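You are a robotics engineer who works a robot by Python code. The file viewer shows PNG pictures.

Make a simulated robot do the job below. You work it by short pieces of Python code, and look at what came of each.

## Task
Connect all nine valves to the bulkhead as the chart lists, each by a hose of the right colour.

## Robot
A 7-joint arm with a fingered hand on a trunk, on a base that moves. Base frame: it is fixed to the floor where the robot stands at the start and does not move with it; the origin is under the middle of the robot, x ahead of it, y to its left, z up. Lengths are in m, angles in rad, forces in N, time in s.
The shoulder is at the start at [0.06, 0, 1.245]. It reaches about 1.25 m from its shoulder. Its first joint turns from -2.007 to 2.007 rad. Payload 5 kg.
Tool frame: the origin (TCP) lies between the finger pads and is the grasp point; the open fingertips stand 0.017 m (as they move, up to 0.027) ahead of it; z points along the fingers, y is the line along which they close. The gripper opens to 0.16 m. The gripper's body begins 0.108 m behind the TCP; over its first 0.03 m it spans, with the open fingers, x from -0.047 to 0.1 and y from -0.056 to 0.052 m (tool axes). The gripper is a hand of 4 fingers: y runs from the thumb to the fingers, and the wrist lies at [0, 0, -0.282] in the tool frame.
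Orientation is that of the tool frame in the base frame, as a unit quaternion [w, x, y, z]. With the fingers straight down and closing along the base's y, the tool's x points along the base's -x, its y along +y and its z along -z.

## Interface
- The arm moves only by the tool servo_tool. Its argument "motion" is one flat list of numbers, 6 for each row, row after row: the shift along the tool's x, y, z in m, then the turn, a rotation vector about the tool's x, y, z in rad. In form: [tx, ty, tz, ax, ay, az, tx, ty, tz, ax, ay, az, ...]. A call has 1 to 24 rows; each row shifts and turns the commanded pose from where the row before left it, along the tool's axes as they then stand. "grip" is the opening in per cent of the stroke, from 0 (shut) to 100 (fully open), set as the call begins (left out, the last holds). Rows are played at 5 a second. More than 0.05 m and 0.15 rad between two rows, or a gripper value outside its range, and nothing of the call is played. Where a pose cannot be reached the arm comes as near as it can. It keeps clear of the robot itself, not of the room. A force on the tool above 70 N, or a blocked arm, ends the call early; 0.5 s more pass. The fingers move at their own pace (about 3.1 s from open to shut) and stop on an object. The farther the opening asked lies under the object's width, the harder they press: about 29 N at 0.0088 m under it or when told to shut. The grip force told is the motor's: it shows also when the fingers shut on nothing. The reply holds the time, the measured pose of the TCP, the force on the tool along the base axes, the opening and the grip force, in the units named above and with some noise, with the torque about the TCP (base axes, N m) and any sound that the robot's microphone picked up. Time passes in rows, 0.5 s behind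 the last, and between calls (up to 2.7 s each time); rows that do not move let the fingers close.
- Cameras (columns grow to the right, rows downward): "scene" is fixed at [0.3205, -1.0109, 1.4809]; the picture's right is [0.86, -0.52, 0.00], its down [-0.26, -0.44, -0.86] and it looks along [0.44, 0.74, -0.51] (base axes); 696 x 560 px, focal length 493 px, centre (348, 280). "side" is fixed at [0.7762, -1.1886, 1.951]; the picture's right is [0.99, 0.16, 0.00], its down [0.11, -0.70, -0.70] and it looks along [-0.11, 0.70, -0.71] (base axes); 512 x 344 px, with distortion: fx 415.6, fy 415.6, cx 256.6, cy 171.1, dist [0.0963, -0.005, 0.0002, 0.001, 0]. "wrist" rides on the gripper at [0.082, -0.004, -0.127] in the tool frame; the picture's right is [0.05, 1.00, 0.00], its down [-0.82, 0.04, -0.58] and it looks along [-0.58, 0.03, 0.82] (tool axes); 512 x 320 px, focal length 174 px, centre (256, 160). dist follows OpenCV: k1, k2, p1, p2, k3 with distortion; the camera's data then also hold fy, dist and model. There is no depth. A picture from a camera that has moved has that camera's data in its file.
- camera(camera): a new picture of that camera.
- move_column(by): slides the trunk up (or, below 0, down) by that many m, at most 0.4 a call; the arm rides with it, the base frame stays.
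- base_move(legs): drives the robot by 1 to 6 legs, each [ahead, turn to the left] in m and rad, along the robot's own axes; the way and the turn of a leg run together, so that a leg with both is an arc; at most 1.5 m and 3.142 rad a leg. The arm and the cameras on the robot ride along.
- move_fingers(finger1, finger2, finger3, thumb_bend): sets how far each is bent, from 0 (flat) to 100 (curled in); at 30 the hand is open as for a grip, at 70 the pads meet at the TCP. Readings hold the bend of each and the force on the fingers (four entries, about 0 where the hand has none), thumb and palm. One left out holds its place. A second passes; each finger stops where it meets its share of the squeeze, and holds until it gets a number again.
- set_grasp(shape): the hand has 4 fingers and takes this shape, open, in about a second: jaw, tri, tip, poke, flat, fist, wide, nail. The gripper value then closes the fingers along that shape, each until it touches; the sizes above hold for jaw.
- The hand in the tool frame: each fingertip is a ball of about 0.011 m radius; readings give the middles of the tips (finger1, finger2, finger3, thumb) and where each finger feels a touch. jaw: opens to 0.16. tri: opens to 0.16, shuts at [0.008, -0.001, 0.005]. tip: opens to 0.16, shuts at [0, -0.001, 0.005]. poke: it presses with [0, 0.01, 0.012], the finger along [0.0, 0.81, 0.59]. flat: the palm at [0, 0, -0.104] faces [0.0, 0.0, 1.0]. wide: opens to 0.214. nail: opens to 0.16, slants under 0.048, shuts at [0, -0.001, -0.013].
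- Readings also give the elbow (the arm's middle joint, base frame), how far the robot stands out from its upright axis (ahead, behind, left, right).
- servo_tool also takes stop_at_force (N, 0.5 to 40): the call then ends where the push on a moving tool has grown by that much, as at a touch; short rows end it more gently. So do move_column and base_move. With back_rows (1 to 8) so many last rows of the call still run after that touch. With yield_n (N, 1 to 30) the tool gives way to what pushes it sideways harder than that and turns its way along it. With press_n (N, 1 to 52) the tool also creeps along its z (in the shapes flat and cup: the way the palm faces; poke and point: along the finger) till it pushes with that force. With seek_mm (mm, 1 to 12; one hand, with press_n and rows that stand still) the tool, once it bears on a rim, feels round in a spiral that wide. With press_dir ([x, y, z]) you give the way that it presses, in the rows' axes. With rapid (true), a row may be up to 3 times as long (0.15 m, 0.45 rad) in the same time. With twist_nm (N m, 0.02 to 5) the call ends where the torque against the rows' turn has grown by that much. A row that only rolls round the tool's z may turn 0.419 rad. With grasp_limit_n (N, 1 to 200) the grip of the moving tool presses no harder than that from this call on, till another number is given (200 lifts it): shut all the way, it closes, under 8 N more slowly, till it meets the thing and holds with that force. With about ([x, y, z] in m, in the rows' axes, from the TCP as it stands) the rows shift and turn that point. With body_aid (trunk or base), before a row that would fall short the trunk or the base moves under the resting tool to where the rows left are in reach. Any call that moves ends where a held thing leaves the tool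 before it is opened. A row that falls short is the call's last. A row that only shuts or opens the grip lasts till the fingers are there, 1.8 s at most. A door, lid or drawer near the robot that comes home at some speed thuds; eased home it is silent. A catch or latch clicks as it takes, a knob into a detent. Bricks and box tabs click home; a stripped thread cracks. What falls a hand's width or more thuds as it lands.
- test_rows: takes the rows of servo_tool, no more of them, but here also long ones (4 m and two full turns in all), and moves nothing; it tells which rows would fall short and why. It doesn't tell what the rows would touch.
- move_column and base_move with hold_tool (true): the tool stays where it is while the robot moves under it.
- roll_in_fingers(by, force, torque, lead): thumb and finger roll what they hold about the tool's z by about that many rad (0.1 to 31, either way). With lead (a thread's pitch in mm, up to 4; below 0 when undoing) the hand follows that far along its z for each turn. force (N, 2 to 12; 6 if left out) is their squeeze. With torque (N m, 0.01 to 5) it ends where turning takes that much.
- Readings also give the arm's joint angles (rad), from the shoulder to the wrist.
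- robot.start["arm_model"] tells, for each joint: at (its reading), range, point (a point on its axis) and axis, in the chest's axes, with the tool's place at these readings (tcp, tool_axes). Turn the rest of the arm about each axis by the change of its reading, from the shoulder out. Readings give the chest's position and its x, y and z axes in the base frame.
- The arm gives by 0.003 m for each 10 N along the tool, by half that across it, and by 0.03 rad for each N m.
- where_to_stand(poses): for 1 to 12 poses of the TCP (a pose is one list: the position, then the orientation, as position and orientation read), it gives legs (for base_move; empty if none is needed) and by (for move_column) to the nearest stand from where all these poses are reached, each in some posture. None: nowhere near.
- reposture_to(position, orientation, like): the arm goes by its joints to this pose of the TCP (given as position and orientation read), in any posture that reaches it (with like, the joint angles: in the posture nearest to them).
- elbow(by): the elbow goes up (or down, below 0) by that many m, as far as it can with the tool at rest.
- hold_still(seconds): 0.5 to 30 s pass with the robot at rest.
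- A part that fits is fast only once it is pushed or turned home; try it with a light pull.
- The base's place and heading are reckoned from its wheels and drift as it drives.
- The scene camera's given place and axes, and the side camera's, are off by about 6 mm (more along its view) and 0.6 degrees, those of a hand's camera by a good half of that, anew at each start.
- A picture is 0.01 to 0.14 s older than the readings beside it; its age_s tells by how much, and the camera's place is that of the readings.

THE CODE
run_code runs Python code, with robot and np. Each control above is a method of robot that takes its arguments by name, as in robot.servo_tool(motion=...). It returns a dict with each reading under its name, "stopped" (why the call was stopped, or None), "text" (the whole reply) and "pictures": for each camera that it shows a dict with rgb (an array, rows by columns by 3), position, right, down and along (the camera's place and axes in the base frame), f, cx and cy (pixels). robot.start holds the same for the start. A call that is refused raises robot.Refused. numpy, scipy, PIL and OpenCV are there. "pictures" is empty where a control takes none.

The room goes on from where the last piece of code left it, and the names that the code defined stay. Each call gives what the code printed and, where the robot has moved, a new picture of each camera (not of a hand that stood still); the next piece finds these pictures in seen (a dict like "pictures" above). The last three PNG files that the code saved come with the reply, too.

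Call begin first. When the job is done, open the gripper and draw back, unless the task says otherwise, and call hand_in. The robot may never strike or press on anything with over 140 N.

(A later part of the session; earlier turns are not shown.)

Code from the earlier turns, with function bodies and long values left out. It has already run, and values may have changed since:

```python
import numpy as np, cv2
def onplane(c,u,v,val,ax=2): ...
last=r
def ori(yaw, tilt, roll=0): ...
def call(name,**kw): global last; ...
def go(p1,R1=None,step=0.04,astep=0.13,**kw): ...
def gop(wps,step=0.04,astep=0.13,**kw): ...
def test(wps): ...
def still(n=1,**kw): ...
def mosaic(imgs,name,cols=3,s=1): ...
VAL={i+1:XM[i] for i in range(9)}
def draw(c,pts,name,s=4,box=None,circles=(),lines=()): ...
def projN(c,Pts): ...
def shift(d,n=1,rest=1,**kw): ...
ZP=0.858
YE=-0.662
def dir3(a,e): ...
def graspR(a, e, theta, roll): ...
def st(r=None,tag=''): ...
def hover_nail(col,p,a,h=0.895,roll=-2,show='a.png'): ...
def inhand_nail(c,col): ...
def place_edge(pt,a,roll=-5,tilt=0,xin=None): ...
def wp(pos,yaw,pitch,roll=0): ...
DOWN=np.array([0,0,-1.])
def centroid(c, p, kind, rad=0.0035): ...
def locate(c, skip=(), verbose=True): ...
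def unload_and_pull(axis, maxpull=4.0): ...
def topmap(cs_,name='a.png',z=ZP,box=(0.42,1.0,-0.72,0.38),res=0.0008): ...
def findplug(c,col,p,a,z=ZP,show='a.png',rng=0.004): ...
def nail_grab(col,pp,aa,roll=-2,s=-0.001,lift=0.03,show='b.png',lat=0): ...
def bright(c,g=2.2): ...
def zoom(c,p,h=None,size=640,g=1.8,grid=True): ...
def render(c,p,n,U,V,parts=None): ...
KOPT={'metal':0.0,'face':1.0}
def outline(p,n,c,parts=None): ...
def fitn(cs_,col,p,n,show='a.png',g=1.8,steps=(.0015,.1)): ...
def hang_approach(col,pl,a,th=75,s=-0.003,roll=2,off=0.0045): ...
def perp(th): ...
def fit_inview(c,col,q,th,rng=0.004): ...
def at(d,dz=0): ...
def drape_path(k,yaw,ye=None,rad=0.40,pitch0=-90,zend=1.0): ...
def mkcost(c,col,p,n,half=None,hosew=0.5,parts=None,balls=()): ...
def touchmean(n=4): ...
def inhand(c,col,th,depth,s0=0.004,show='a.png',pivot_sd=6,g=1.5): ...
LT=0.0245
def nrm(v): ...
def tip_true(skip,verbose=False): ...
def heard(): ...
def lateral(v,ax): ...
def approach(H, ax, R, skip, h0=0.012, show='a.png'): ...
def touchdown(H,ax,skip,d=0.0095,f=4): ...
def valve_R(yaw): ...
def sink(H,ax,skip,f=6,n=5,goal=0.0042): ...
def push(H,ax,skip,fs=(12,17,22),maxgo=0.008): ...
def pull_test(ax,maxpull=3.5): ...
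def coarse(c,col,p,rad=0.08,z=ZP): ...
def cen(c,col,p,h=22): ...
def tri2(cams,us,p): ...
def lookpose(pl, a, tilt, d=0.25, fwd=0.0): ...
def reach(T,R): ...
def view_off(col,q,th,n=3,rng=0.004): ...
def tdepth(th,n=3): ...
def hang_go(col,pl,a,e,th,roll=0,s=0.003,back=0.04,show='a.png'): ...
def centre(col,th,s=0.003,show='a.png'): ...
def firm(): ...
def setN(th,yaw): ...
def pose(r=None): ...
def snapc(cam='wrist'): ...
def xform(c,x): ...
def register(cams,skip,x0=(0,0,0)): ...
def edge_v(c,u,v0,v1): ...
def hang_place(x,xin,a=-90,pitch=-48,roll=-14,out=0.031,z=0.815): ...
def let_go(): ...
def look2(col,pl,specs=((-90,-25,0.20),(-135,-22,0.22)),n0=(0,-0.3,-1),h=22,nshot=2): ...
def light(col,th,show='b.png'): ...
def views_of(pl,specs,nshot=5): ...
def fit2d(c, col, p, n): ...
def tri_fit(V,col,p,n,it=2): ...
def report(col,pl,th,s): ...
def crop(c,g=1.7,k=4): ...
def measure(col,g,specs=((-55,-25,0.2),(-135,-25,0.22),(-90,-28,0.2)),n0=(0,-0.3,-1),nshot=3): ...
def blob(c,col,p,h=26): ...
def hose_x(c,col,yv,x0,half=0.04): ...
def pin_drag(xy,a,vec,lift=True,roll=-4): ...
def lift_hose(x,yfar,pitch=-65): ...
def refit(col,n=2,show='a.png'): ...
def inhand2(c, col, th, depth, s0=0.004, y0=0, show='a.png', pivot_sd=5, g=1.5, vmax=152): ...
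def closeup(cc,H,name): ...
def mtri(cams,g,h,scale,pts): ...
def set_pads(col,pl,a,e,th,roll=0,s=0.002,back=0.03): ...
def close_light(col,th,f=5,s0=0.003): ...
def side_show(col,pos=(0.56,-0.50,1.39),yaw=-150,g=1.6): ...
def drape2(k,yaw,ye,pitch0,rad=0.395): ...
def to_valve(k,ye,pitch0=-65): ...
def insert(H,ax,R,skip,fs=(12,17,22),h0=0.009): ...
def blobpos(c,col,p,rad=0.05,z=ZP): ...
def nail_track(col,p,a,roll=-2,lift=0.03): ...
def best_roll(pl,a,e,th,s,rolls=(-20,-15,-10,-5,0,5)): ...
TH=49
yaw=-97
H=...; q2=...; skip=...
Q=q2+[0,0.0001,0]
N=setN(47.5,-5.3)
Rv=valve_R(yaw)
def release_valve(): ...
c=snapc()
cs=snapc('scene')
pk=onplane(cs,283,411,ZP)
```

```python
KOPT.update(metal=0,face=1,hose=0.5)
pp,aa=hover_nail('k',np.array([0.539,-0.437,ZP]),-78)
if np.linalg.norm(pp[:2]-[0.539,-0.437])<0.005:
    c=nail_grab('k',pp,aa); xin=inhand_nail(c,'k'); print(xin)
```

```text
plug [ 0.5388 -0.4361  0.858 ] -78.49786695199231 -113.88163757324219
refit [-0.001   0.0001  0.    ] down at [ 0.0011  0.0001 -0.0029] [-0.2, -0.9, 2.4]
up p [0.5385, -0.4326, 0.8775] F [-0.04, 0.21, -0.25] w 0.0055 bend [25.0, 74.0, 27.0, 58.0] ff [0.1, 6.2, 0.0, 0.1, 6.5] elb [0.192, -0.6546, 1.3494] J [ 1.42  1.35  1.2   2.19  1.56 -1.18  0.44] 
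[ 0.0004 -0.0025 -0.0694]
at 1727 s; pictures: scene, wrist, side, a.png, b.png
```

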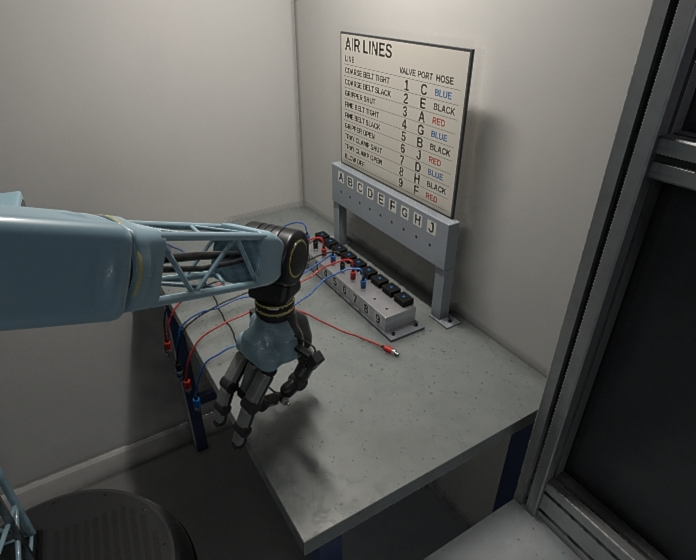

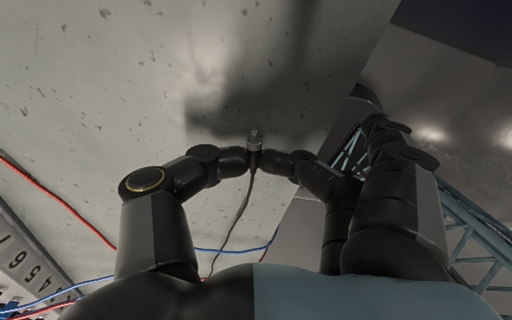

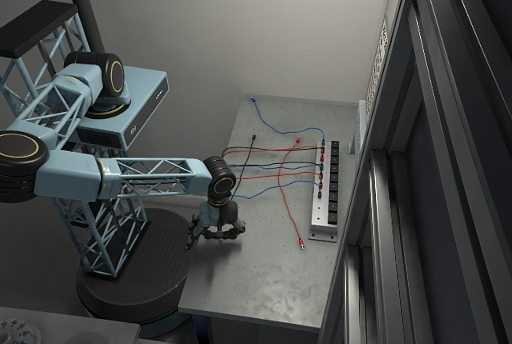

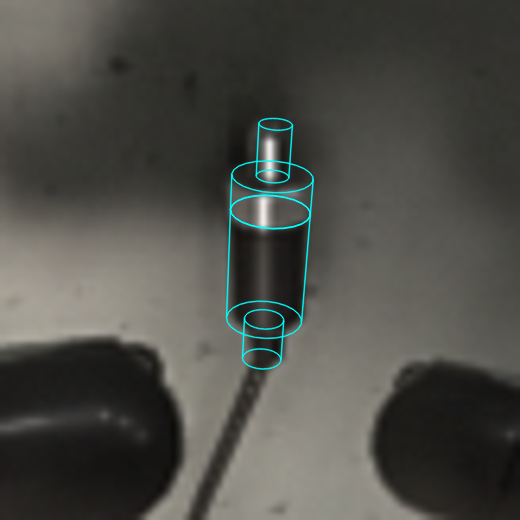

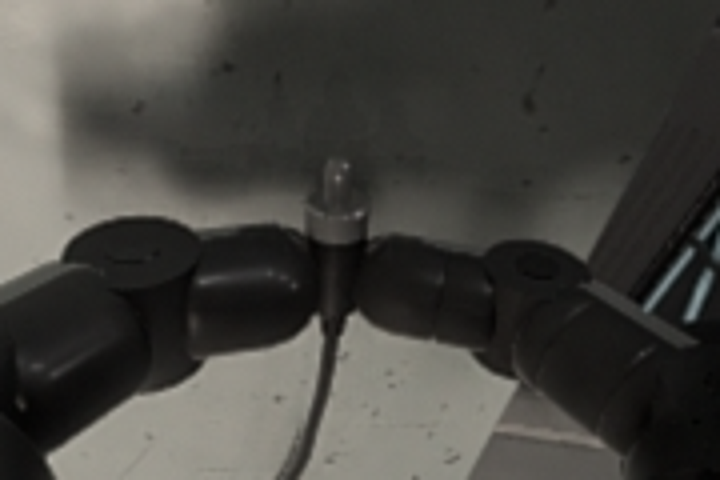

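```python
gop([(np.array([0.545,-0.53,0.876]),ori(-88,0,-2)),(np.array([0.546,-0.645,0.876]),ori(-90,0,-2))],step=0.01); st()
cd=snapc('side'); topmap([cd],'b.png',box=(0.42,0.92,-0.5,0.2),res=0.0008)
c=snapc(); xin=inhand_nail(c,'k'); print(xin)
c1=place_edge((0.545,YE-0.0215,0.852),-90,roll=-3,tilt=-8,xin=xin)
ims=[crop(c1,2.2)]
for i in range(2):
    still(3); k=snapc(); ims.append(crop(k,2.2))
mosaic(ims,'a.png',cols=3)
```

```text
p [0.5501, -0.6424, 0.876] F [0.3, 0.2, -0.3] w 0.0054 bend [27.0, 74.0, 27.0, 58.0] ff [0.1, 6.3, 0.1, 0.1, 6.6] elb [0.1333, -0.6589, 1.3353] J [ 1.54  1.38  1.2   1.82  1.67 -1.21  0.15] 
[ 0.0007 -0.0025 -1.1734]
place err [-0.0012  0.0004 -0.0011]
 p [0.5452, -0.678, 0.8432] F [-0.29, 0.39, 0.12] w 0.0054 bend [27.0, 74.0, 27.0, 58.0] ff [0.0, 6.3, 0.0, 0.1, 6.5] elb [0.1331, -0.6629, 1.2878] J [ 1.54  1.47  1.19  1.64  1.8  -1.25 -0.07] 
open p [0.5451, -0.678, 0.8433] F [0.11, -0.07, 0.03] w 0.0245 bend [3.0, 69.0, 1.0, 54.0] ff [0.0, 0.0, 0.0, 0.0, 0.0] elb [0.1331, -0.6629, 1.2878] J [ 1.54  1.47  1.19  1.64  1.8  -1.25 -0.07]
at 1742 s; pictures: scene, wrist, side, b.png, a.png
```

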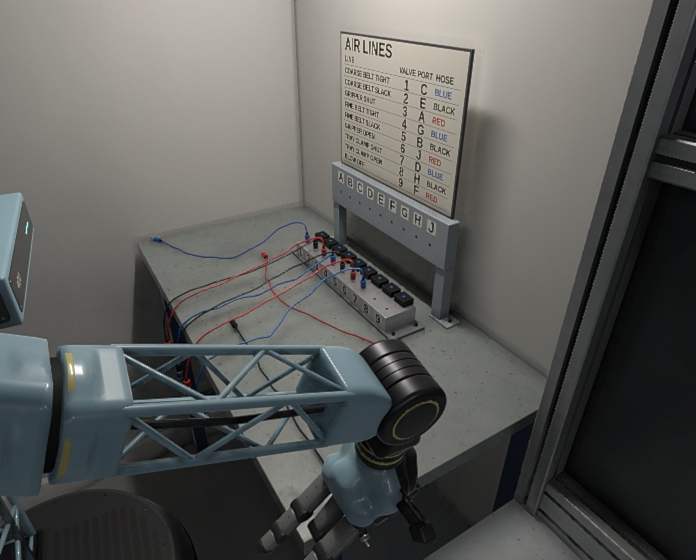

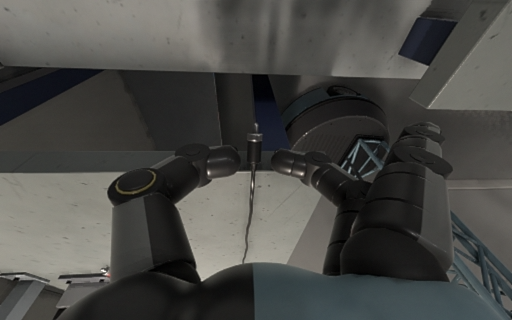

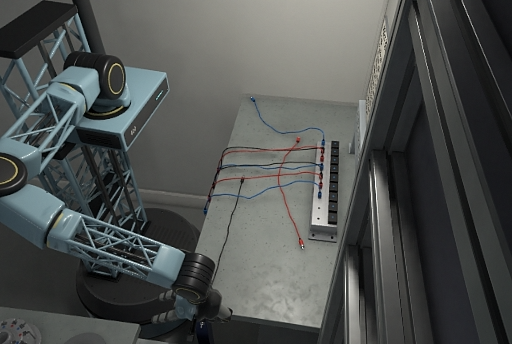

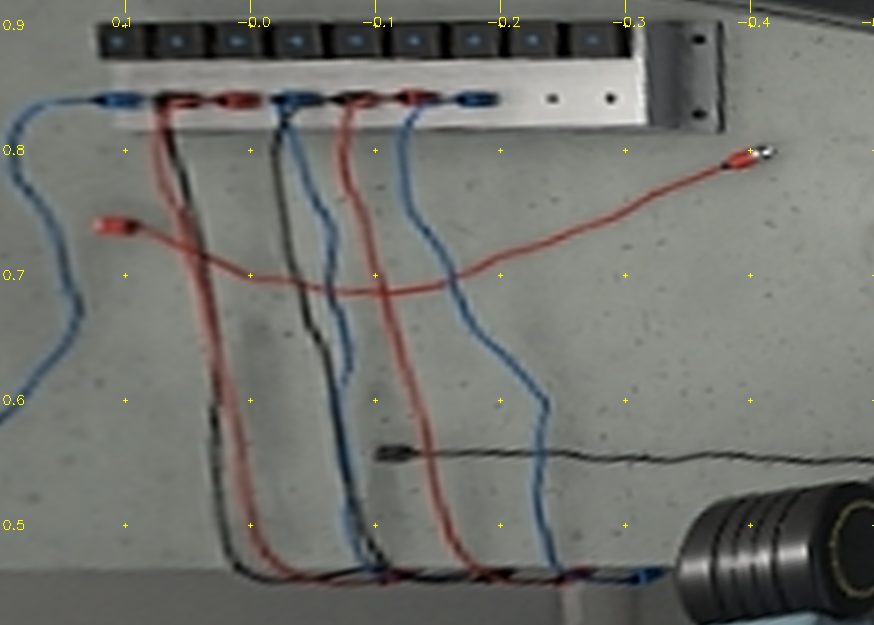

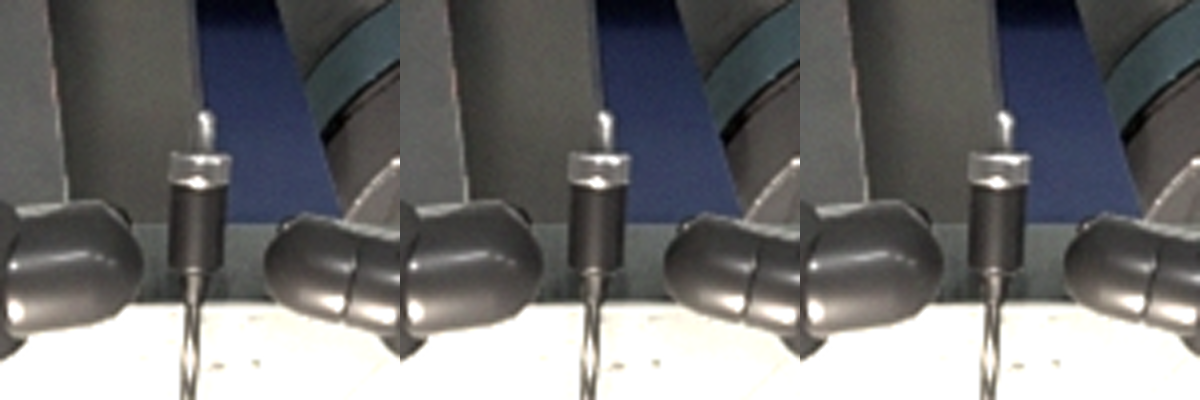

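```python
p0,R0=pose(); go(p0+[0,-0.012,0.03],R0,step=0.015); call('set_grasp',shape='tip'); still(3,grip=17)
KOPT.update(metal=1,face=-0.2,hose=0.0); g=np.array([0.545,-0.681,0.845])
p_,n_,V=measure('k',g,specs=((-60,-20,0.2),(-130,-20,0.2),(-90,-10,0.19)),n0=dir3(-91,-22),nshot=1)
```

```text
view -60 -20 d 0.20 err [-0.      0.0004 -0.0001]
view -130 -20 d 0.20 err [-0.0001 -0.0007  0.0009]
view -90 -10 d 0.19 err [ 0.0005 -0.0001 -0.0015]
   sd [0. 0.]
   sd [0. 0.]
   sd [0. 0.]
tri [ 0.5431 -0.6832  0.8436] res [0.0008 0.0005 0.0005]
   sd [0. 0.]
   sd [0. 0.]
   sd [0. 0.]
tri [ 0.543  -0.683   0.8434] res [0.0008 0.0005 0.0006]
[ 0.543  -0.683   0.8434] [-0.0132 -0.9293 -0.369 ] az -90.8 el -21.7
at 1755 s; pictures: scene, wrist, side, a.png
```

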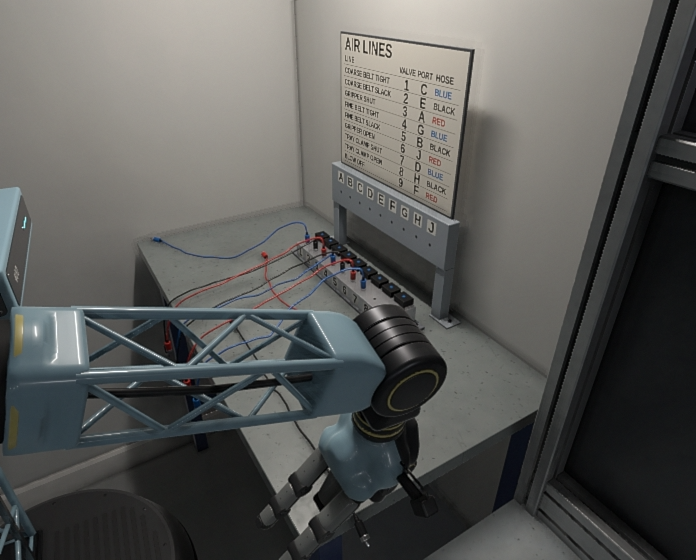

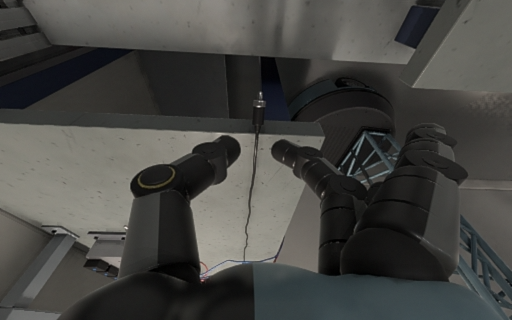

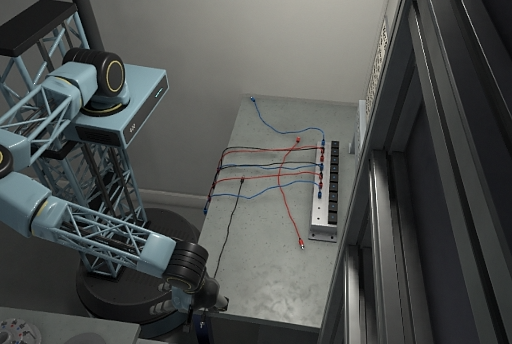

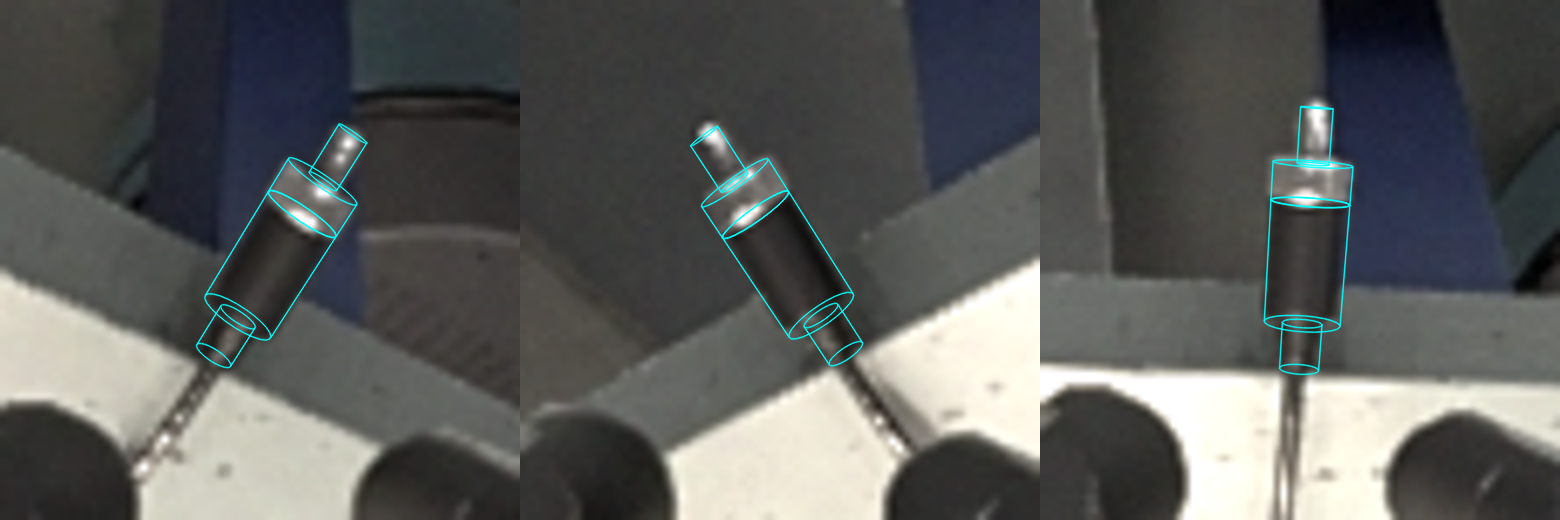

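```python
pl=p_.copy(); TH=47; s=0.003
roll=best_roll(pl,-90.5,-22,TH,s,rolls=(-4,0,3,6)); print(roll)
c=set_pads('k',pl,-90.5,-22,TH,roll=roll,s=s)
d,Q,N=close_light('k',TH,f=8)
```

```text
0
clear [(0.0012, 'thm', 'table'), (0.0025, 'f2d', 'table'), (0.003, 'f2m', 'table')] reach 0.601
  predicted axial -0.0010 lat -0.0003 depth 0.0018 | seen-minus-predicted axial -0.0017 lat -0.0004 yaw 0.5 w 0.0278 [0.0, 0.1, 0.0, 0.0, 0.0, 0.0] None
  predicted axial 0.0006 lat -0.0008 depth 0.0007 | seen-minus-predicted axial -0.0017 lat 0.0007 yaw 1.1 w 0.0277 [0.0, 0.1, 0.0, 0.0, 0.9, 0.0] [None, None, None, [-0.0122, -0.0304, -0.006]]
 p [0.5456, -0.6747, 0.8487] F [0.03, -1.21, 0.12] w 0.1265 bend [7.0, 68.0, 16.0, 67.0] ff [0.1, 3.7, 0.1, 0.0, 4.8] elb [0.1826, -0.6495, 1.3721] J [ 1.43  1.3   1.    1.97  1.18 -1.15  0.6 ] 
depth -0.0009476185138380026
in hand s 0.0017 y -0.0009 yaw -0.7 theta 46.5 -111.6
at 1765 s; pictures: scene, wrist, side, a.png, b.png
```

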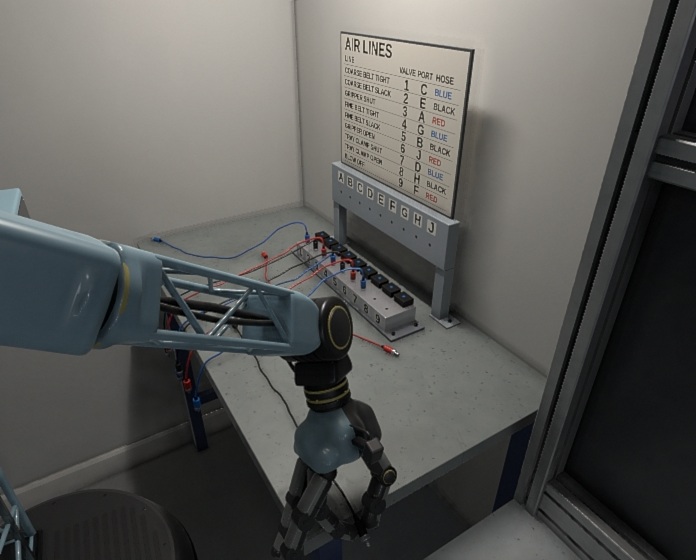

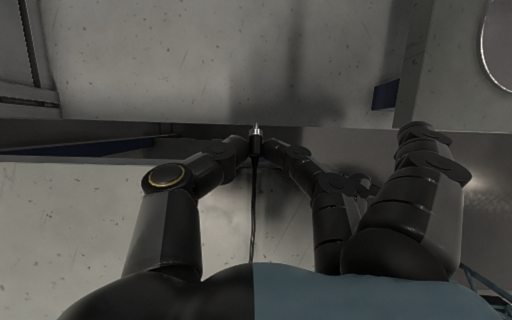

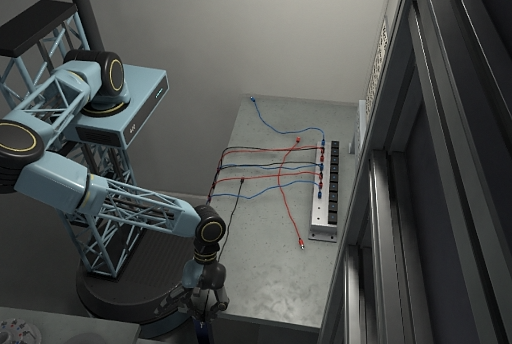

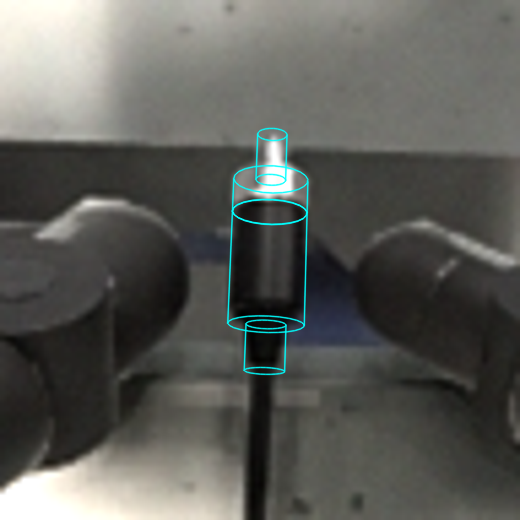

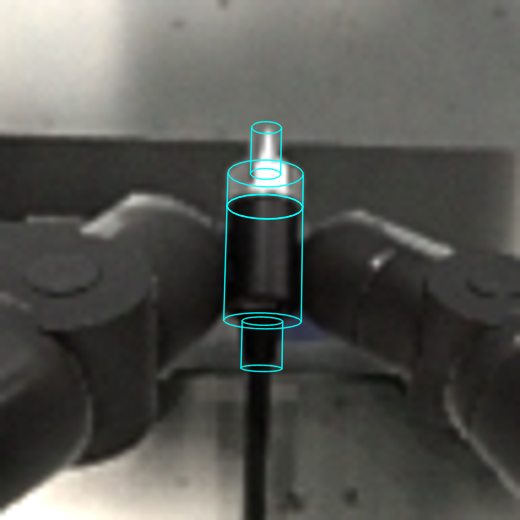

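```python
shift([0,-0.008,0.03],n=4,rest=0); shift([0,0,0.04],n=2)
still(3,grip=0,grasp_limit_n=12); firm()
W=[wp((0.545,-0.69,1.05),-90,-45),wp((0.545,-0.69,1.20),-90,-47),wp((0.545,-0.62,1.34),-90,-47),wp((0.545,-0.52,1.44),-90,-47)]
print(test(W).split('\n')[0]); gop(W,step=0.018); call('move_fingers',finger1=0,finger3=0); still(1); st()
KOPT.update(metal=-0.35,face=0.9,hose=0)
Q,N=refit('k',n=1)
```

```text
firm p [0.5463, -0.683, 0.919] F [0.21, 0.22, -0.42] w 0.1311 bend [1.0, 69.0, 1.0, 67.0] ff [0.0, 11.6, 0.1, 0.1, 11.7] elb [0.1613, -0.6351, 1.4181] J [ 1.47  1.19  1.09  2.    1.31 -1.17  0.52] 
every row is in reach
 p [0.548, -0.5118, 1.4456] F [-0.33, -0.03, -0.11] w 0.1311 bend [1.0, 69.0, 1.0, 67.0] ff [0.0, 11.5, 0.1, 0.1, 11.6] elb [0.0945, -0.4999, 1.6296] J [ 1.68  0.74  1.83  1.62  2.42 -1.71  0.02] 
in hand s 0.0022 y -0.0011 yaw -1.3 theta 46.6 -105.9
depth -0.0017221245900724956 [ 0.0028 -0.0011  0.0046] [ 0.6875 -0.0234  0.7258]
at 1786 s; pictures: scene, wrist, side, a.png
```

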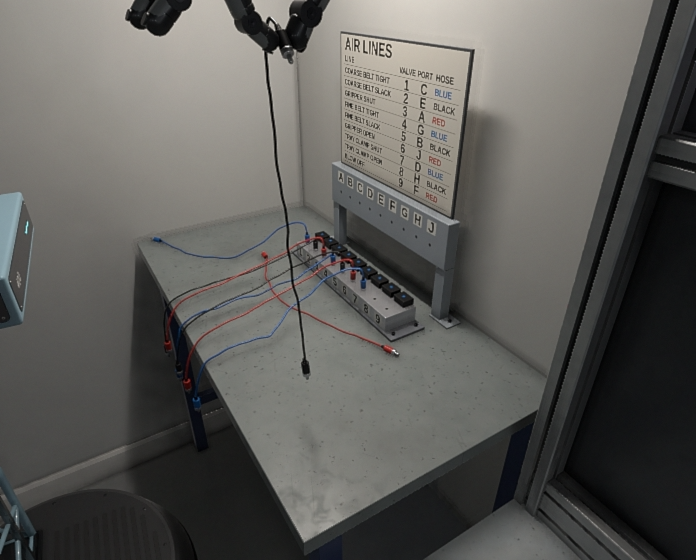

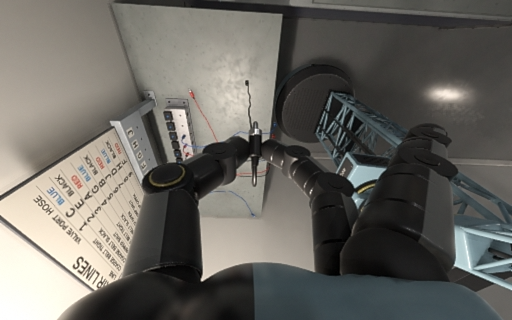

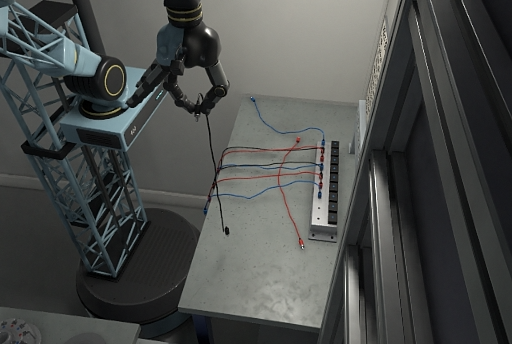

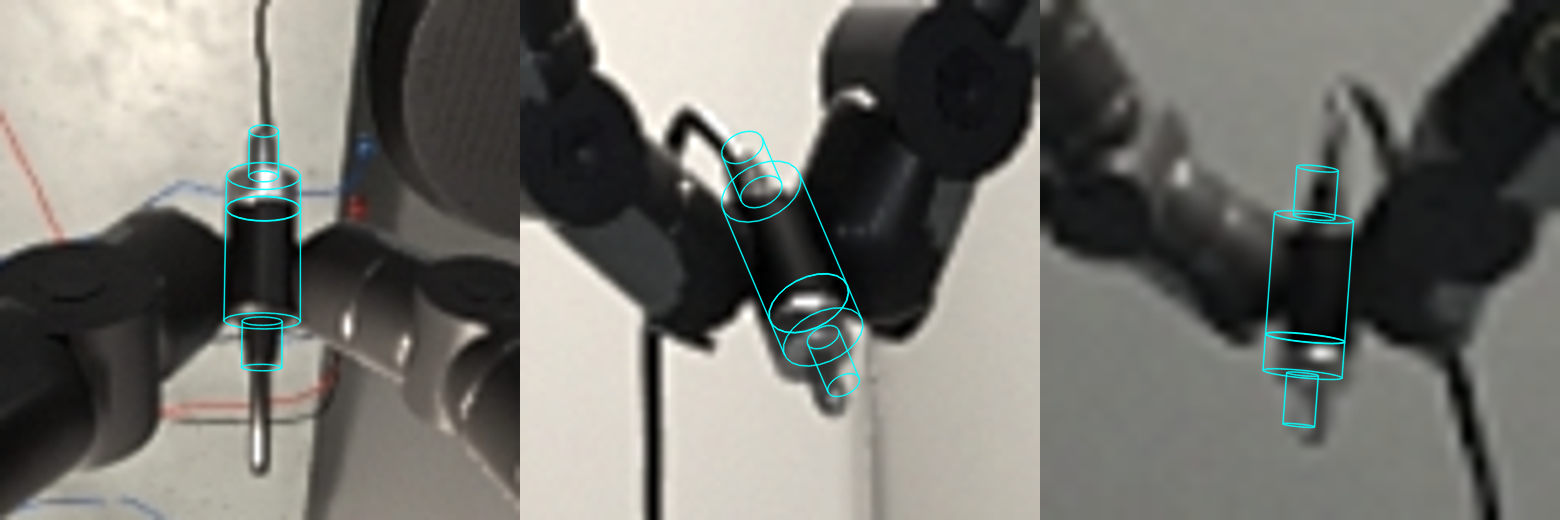

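```python
import inspect
print(pose())
```

```text
(array([ 0.5445, -0.5151,  1.4456]), array([[ 0.0039, -1.    ,  0.0028],
       [-1.    , -0.0039, -0.0028],
       [ 0.0028, -0.0028, -1.    ]]))
at 1786 s; pictures: none, as the robot has not moved
```

```python
yaw=-97
print(TH,Q,N)
ok=to_valve(8,-0.375,pitch0=-47)
print(ok)
Rv=valve_R(yaw); H=VAL[8]; skip=tuple(range(8))
```

```text
47 [ 0.0028 -0.0011  0.0046] [ 0.6875 -0.0234  0.7258]
every row is in reach [(0.0532, 'thp', 'bulk')]
 p [0.84, -0.2719, 0.9685] F [-0.33, -0.03, -0.37] w 0.1311 bend [1.0, 69.0, 1.0, 67.0] ff [0.1, 11.4, 0.1, 0.0, 11.4] elb [0.3791, -0.59, 1.2057] J [ 1.02  1.68  1.52  1.47  2.19 -1.21  0.33] 
True
at 1807 s; pictures: scene, wrist, side
```

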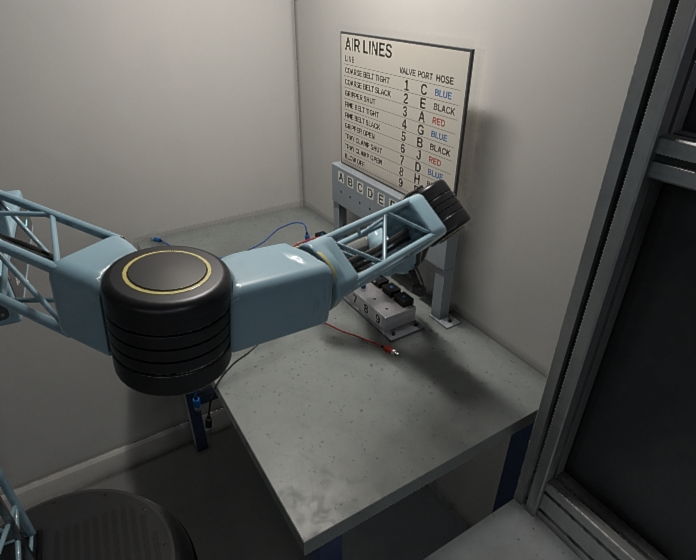

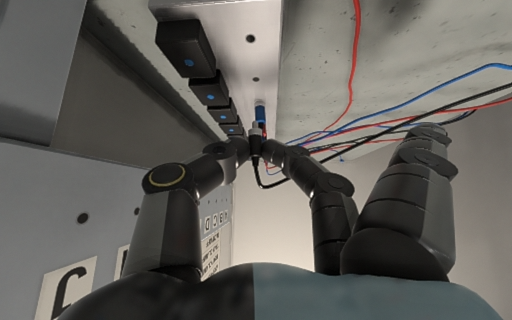

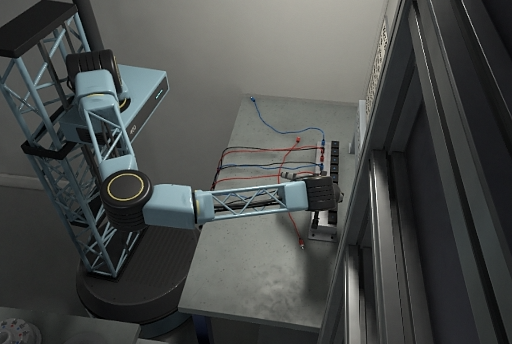

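```python
T=H-DOWN*0.012-Rv@(Q+LT*N); go(T,Rv,step=0.01); still(2)
q,nn=refit('black',show=None)
cc=snapc()
u=projN(cc,cc['tcp']+cc['Rt']@(Q+0.012*N)).astype(int)
box=(u[0]-35,u[1]-35,u[0]+35,u[1]+30)
draw(bright(cc,1.3),[],'a.png',10,box,lines=outline(cc['tcp']+cc['Rt']@Q,cc['Rt']@N,cc))
draw(bright(cc,1.3),[],'b.png',10,box,lines=outline(cc['tcp']+cc['Rt']@q,cc['Rt']@nn,cc))
print(Q,N)
```

```text
in hand s 0.0007 y 0.0003 yaw -0.5 theta 48.1 -247.9
in hand s 0.0007 y 0.0003 yaw -0.5 theta 48.1 -247.8
depth -0.0015384000051361349 [0.0016 0.0003 0.0037] [ 0.6679 -0.0086  0.7442]
[ 0.0028 -0.0011  0.0046] [ 0.6875 -0.0234  0.7258]
at 1810 s; pictures: scene, wrist, side, a.png, b.png
```

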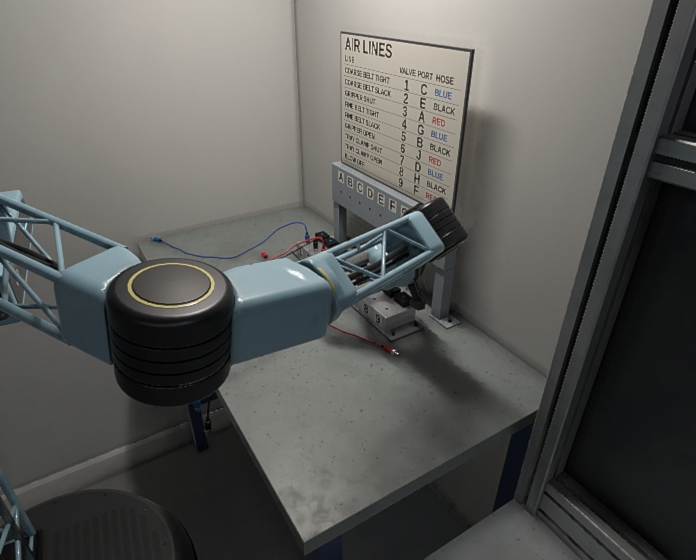

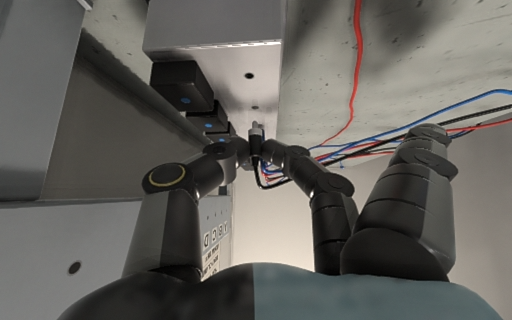

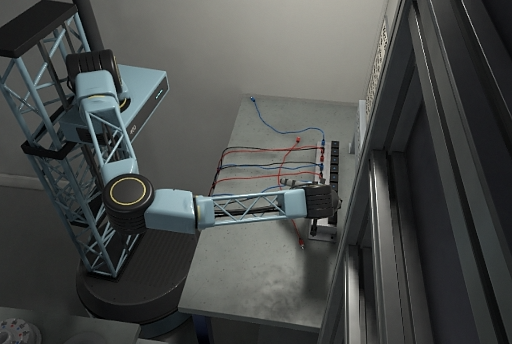

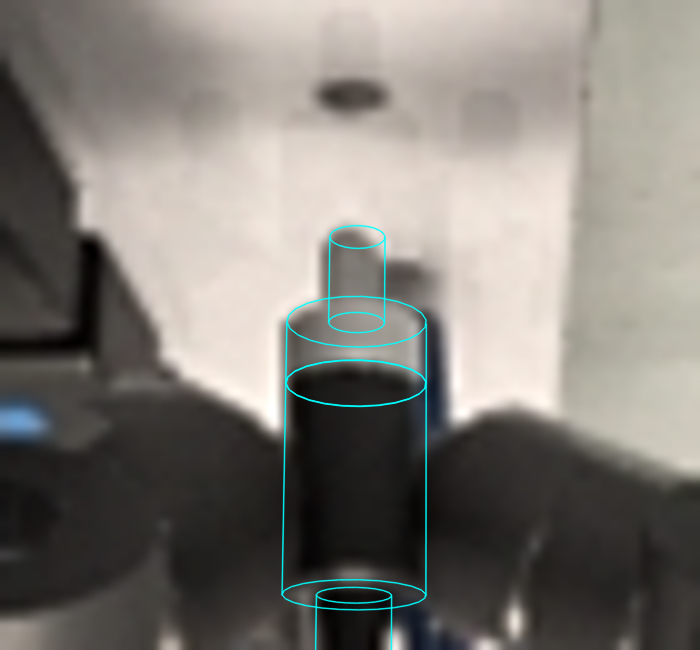

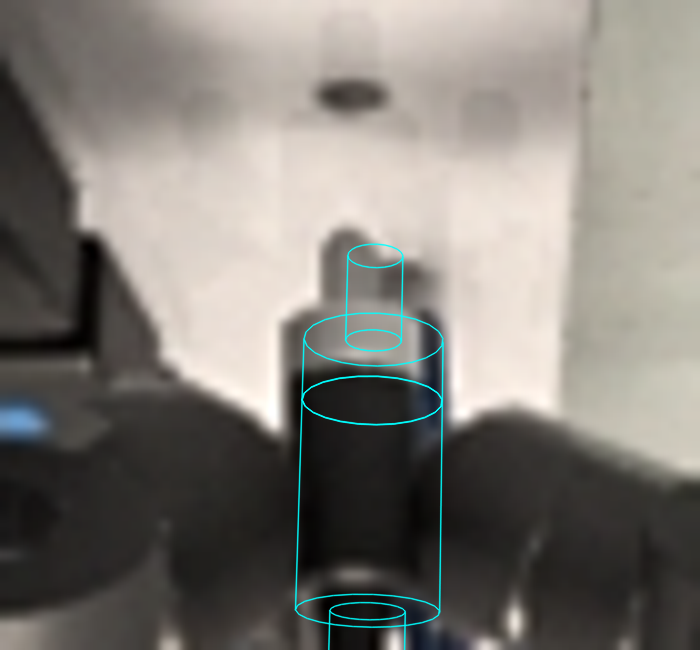

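```python
Q=Q+np.array([0,-0.0004,0])
res=insert(H,DOWN,Rv,skip,fs=(12,16,19)); print(res)
```

```text
locate err [ 0.0004  0.0023  0.0013  0.0023 -0.001   0.0016] [(8, 0.0), (17, 0.0), (19, 0.1), (20, 0.0), (25, 0.1), (26, 0.1)]
  gap 0.0102 lateral [0.     0.0028 0.    ]
  gap 0.0060 lateral [0.0006 0.0002 0.    ]
  gap 0.0033 lateral [-0.0008 -0.0003  0.    ]
  gap 0.0028 lateral [-0.0004 -0.0004  0.    ]
STOPPED stopped in row 7: the force on the tool changed by as much as was asked; the commanded pose now lies on the row's line, as far along as the tool got
  depth 0.0024 lateral [0.0004 0.0001 0.    ] F [-0.73, -0.37, -1.18]
  depth 0.0033 lat [ 0.0004 -0.0001  0.    ] F [-0.78  0.06  6.1 ] ff 12.8 False
  push 12 gone 0.0025 [-0.3, -0.6, 8.5] ff 13.9 13.2  
  push 16 gone 0.0076 [-0.5, 0.4, 12.2] ff 14.3 15.1 SNAP 
True depth 0.009717896753536293 [ 0.0003 -0.0004  0.    ] [None, [0.0005, 0.0062, 0.0041], None, [0.0006, -0.0096, 0.0038]]
  pull (push N, back m): [(4.2, 0.0006), (1.0, 0.0016), (-4.2, 0.0018)] HELD
True
at 1824 s; pictures: scene, wrist, side, a.png, b.png, c.png
```

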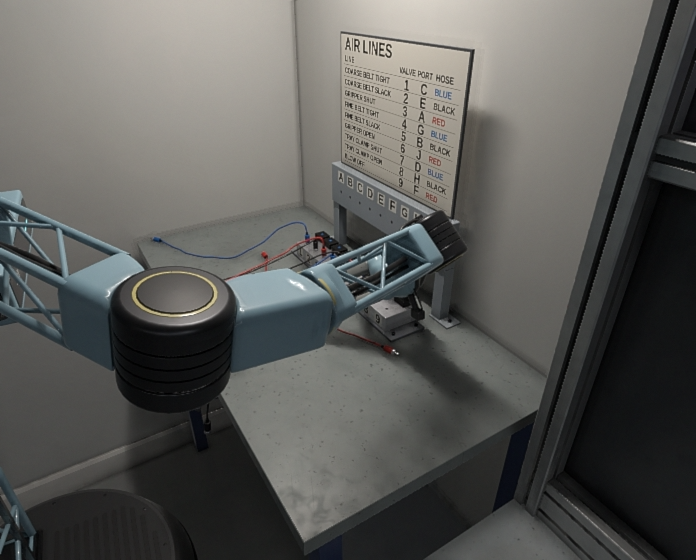

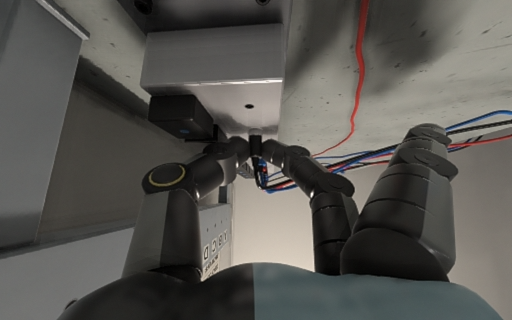

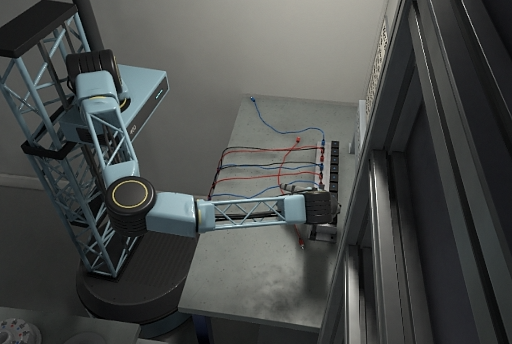

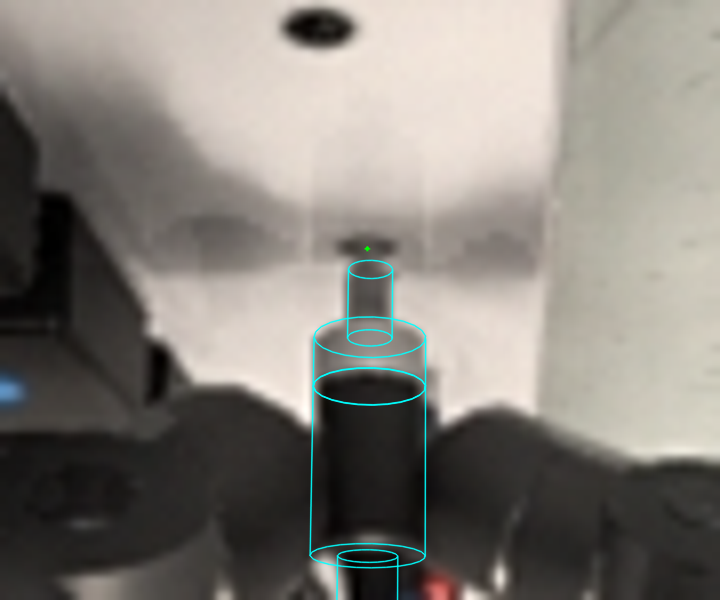

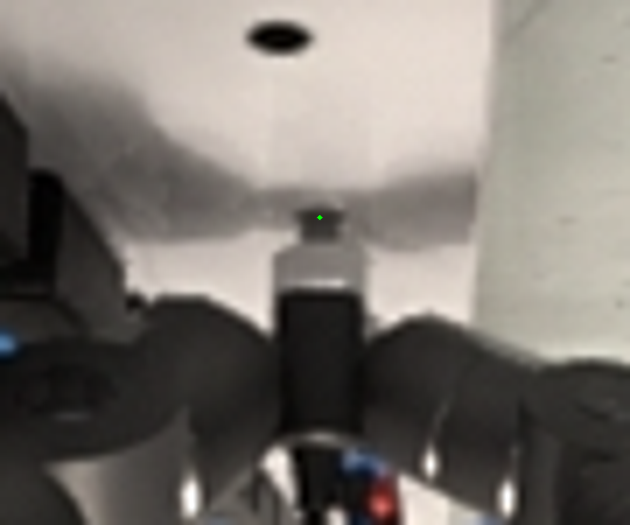

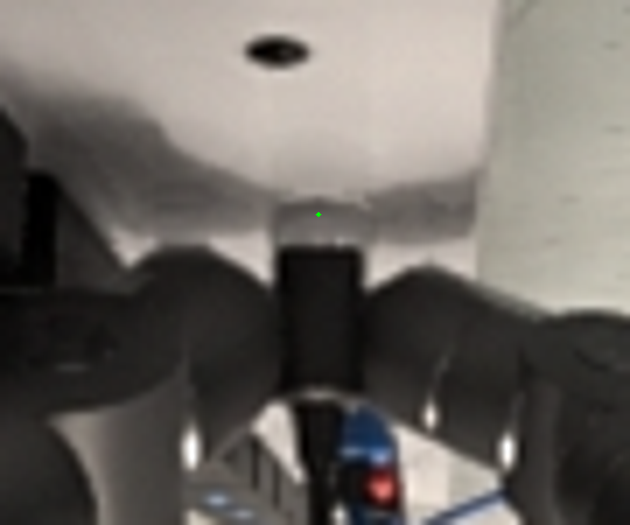

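```python
release_valve()
go(np.array([0.68,-0.48,1.05]),ori(-90,5)); call('set_grasp',shape='nail'); still(5,grip=15); st()
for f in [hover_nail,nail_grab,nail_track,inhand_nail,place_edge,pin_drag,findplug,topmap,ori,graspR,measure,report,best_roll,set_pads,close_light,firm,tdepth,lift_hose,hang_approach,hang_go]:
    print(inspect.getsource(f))
```

```text
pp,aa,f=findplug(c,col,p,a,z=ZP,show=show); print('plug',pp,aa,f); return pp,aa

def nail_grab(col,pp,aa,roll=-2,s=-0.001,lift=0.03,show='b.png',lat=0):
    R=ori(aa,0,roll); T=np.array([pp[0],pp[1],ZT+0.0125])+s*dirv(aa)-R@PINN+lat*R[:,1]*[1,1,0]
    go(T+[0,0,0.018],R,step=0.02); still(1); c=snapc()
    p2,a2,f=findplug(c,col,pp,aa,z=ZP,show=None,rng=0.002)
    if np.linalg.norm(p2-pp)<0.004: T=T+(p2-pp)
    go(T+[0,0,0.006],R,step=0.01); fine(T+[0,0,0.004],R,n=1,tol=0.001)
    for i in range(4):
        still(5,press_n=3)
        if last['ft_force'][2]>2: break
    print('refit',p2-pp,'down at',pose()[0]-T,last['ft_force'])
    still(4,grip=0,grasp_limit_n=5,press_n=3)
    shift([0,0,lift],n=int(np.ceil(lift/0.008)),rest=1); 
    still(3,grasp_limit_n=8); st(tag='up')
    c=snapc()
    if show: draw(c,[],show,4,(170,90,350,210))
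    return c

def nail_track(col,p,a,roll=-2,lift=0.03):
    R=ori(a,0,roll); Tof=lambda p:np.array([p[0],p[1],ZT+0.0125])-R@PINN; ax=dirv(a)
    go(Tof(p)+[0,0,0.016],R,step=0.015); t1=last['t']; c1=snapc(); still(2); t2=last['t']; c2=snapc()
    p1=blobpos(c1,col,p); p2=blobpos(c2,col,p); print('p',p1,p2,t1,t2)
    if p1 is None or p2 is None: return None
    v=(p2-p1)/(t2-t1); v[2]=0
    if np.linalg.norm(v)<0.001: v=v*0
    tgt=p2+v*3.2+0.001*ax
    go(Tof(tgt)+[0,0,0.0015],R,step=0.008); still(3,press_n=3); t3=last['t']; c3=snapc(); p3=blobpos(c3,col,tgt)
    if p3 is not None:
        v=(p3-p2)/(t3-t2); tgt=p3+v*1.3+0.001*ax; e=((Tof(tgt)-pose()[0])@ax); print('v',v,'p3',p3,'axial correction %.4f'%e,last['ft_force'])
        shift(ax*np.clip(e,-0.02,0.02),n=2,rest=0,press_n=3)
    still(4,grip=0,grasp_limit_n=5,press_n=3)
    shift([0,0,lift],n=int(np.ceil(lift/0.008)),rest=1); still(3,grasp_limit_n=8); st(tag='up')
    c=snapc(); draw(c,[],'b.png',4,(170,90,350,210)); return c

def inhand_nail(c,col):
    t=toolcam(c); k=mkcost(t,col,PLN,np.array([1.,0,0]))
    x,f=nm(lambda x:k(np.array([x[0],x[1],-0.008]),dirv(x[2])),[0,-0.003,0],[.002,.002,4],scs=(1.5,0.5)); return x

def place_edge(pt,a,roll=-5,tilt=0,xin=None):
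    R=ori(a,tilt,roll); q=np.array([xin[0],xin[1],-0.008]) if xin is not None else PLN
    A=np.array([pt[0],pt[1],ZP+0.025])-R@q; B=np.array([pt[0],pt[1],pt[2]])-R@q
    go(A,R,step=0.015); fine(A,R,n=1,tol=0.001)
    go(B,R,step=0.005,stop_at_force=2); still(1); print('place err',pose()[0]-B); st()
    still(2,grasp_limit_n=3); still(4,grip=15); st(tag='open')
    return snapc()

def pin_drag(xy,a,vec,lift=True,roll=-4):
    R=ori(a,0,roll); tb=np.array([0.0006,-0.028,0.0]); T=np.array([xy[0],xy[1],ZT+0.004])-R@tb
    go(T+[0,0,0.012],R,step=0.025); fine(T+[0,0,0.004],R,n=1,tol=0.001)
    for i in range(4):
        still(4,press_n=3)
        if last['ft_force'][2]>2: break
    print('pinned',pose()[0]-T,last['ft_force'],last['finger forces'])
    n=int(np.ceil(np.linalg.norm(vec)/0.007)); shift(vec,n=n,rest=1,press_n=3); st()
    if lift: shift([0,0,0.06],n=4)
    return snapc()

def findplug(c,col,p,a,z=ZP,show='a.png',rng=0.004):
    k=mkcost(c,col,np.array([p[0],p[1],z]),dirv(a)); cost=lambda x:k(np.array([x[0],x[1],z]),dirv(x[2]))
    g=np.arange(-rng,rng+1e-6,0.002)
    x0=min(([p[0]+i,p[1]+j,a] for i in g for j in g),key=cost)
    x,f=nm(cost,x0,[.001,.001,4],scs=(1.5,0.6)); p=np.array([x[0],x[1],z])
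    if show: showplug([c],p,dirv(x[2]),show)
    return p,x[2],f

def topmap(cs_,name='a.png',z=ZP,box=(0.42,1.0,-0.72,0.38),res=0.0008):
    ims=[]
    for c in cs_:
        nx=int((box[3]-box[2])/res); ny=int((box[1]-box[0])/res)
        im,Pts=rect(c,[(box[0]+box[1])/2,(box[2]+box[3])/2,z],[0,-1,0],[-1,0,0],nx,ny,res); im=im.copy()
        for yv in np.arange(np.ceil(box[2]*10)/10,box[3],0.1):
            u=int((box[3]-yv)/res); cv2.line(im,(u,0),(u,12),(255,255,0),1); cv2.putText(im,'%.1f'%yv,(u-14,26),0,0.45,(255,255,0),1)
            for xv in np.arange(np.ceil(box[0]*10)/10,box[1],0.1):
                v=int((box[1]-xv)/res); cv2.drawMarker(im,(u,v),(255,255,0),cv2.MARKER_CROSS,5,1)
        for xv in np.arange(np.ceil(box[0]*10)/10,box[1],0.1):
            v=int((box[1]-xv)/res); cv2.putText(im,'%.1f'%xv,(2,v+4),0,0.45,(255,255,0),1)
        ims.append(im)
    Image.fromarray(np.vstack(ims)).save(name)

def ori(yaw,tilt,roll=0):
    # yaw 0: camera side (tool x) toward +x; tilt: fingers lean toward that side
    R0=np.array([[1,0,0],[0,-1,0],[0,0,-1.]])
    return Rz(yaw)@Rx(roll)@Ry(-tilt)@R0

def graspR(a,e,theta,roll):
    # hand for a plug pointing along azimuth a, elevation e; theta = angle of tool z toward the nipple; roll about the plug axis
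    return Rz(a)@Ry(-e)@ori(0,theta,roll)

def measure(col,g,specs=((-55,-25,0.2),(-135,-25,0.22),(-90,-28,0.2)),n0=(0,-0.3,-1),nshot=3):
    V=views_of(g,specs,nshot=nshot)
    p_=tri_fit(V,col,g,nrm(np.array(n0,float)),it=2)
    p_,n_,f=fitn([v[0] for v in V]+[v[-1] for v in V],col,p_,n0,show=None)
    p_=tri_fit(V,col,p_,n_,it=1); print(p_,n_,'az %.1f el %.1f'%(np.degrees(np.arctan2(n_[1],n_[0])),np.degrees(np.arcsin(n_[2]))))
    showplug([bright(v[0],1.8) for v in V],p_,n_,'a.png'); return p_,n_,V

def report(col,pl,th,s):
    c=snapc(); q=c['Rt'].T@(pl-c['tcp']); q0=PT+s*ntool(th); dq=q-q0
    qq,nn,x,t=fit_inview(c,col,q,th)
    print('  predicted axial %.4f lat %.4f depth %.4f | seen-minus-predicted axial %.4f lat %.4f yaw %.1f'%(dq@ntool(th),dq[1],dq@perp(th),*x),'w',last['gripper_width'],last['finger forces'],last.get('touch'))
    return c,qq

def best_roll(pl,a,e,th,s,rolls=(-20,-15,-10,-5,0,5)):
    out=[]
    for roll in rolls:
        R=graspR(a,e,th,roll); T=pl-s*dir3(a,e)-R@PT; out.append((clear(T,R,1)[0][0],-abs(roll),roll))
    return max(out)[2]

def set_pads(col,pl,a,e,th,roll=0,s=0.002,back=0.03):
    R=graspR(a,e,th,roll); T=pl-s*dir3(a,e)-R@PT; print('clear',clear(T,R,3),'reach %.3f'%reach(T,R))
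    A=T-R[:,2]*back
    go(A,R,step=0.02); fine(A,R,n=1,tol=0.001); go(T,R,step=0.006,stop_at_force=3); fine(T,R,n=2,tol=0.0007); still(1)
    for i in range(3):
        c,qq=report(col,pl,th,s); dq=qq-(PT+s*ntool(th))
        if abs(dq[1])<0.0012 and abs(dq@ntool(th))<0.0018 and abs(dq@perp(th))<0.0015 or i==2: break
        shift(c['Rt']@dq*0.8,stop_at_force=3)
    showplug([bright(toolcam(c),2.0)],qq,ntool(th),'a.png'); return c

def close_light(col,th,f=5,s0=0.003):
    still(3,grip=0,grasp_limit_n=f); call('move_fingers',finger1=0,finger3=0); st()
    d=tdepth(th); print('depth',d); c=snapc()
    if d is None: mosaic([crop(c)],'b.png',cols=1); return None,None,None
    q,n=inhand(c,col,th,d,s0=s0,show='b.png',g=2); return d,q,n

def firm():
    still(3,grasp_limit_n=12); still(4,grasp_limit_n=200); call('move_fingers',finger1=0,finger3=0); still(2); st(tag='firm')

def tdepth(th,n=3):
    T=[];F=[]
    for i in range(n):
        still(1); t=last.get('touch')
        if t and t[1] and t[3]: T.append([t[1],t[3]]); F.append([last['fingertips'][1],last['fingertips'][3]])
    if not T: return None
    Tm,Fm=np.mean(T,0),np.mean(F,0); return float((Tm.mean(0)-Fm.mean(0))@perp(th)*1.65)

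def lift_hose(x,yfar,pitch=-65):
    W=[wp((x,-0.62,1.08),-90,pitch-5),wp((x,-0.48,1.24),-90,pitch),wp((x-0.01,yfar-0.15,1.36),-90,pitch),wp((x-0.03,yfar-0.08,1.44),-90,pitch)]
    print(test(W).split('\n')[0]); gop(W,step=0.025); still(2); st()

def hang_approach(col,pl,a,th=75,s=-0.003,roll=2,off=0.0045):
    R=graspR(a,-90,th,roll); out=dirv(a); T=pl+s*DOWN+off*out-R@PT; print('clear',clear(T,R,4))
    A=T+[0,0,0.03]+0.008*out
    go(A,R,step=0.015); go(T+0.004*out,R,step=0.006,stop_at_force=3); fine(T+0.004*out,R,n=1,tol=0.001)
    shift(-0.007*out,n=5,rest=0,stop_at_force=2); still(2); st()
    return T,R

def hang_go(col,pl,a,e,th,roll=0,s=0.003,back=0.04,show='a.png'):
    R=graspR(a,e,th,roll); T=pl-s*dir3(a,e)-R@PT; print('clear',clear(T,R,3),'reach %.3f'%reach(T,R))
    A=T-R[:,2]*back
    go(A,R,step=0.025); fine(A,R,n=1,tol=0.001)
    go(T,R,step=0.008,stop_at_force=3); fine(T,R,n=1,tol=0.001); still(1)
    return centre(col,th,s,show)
at 1836 s; pictures: scene, wrist, side
```

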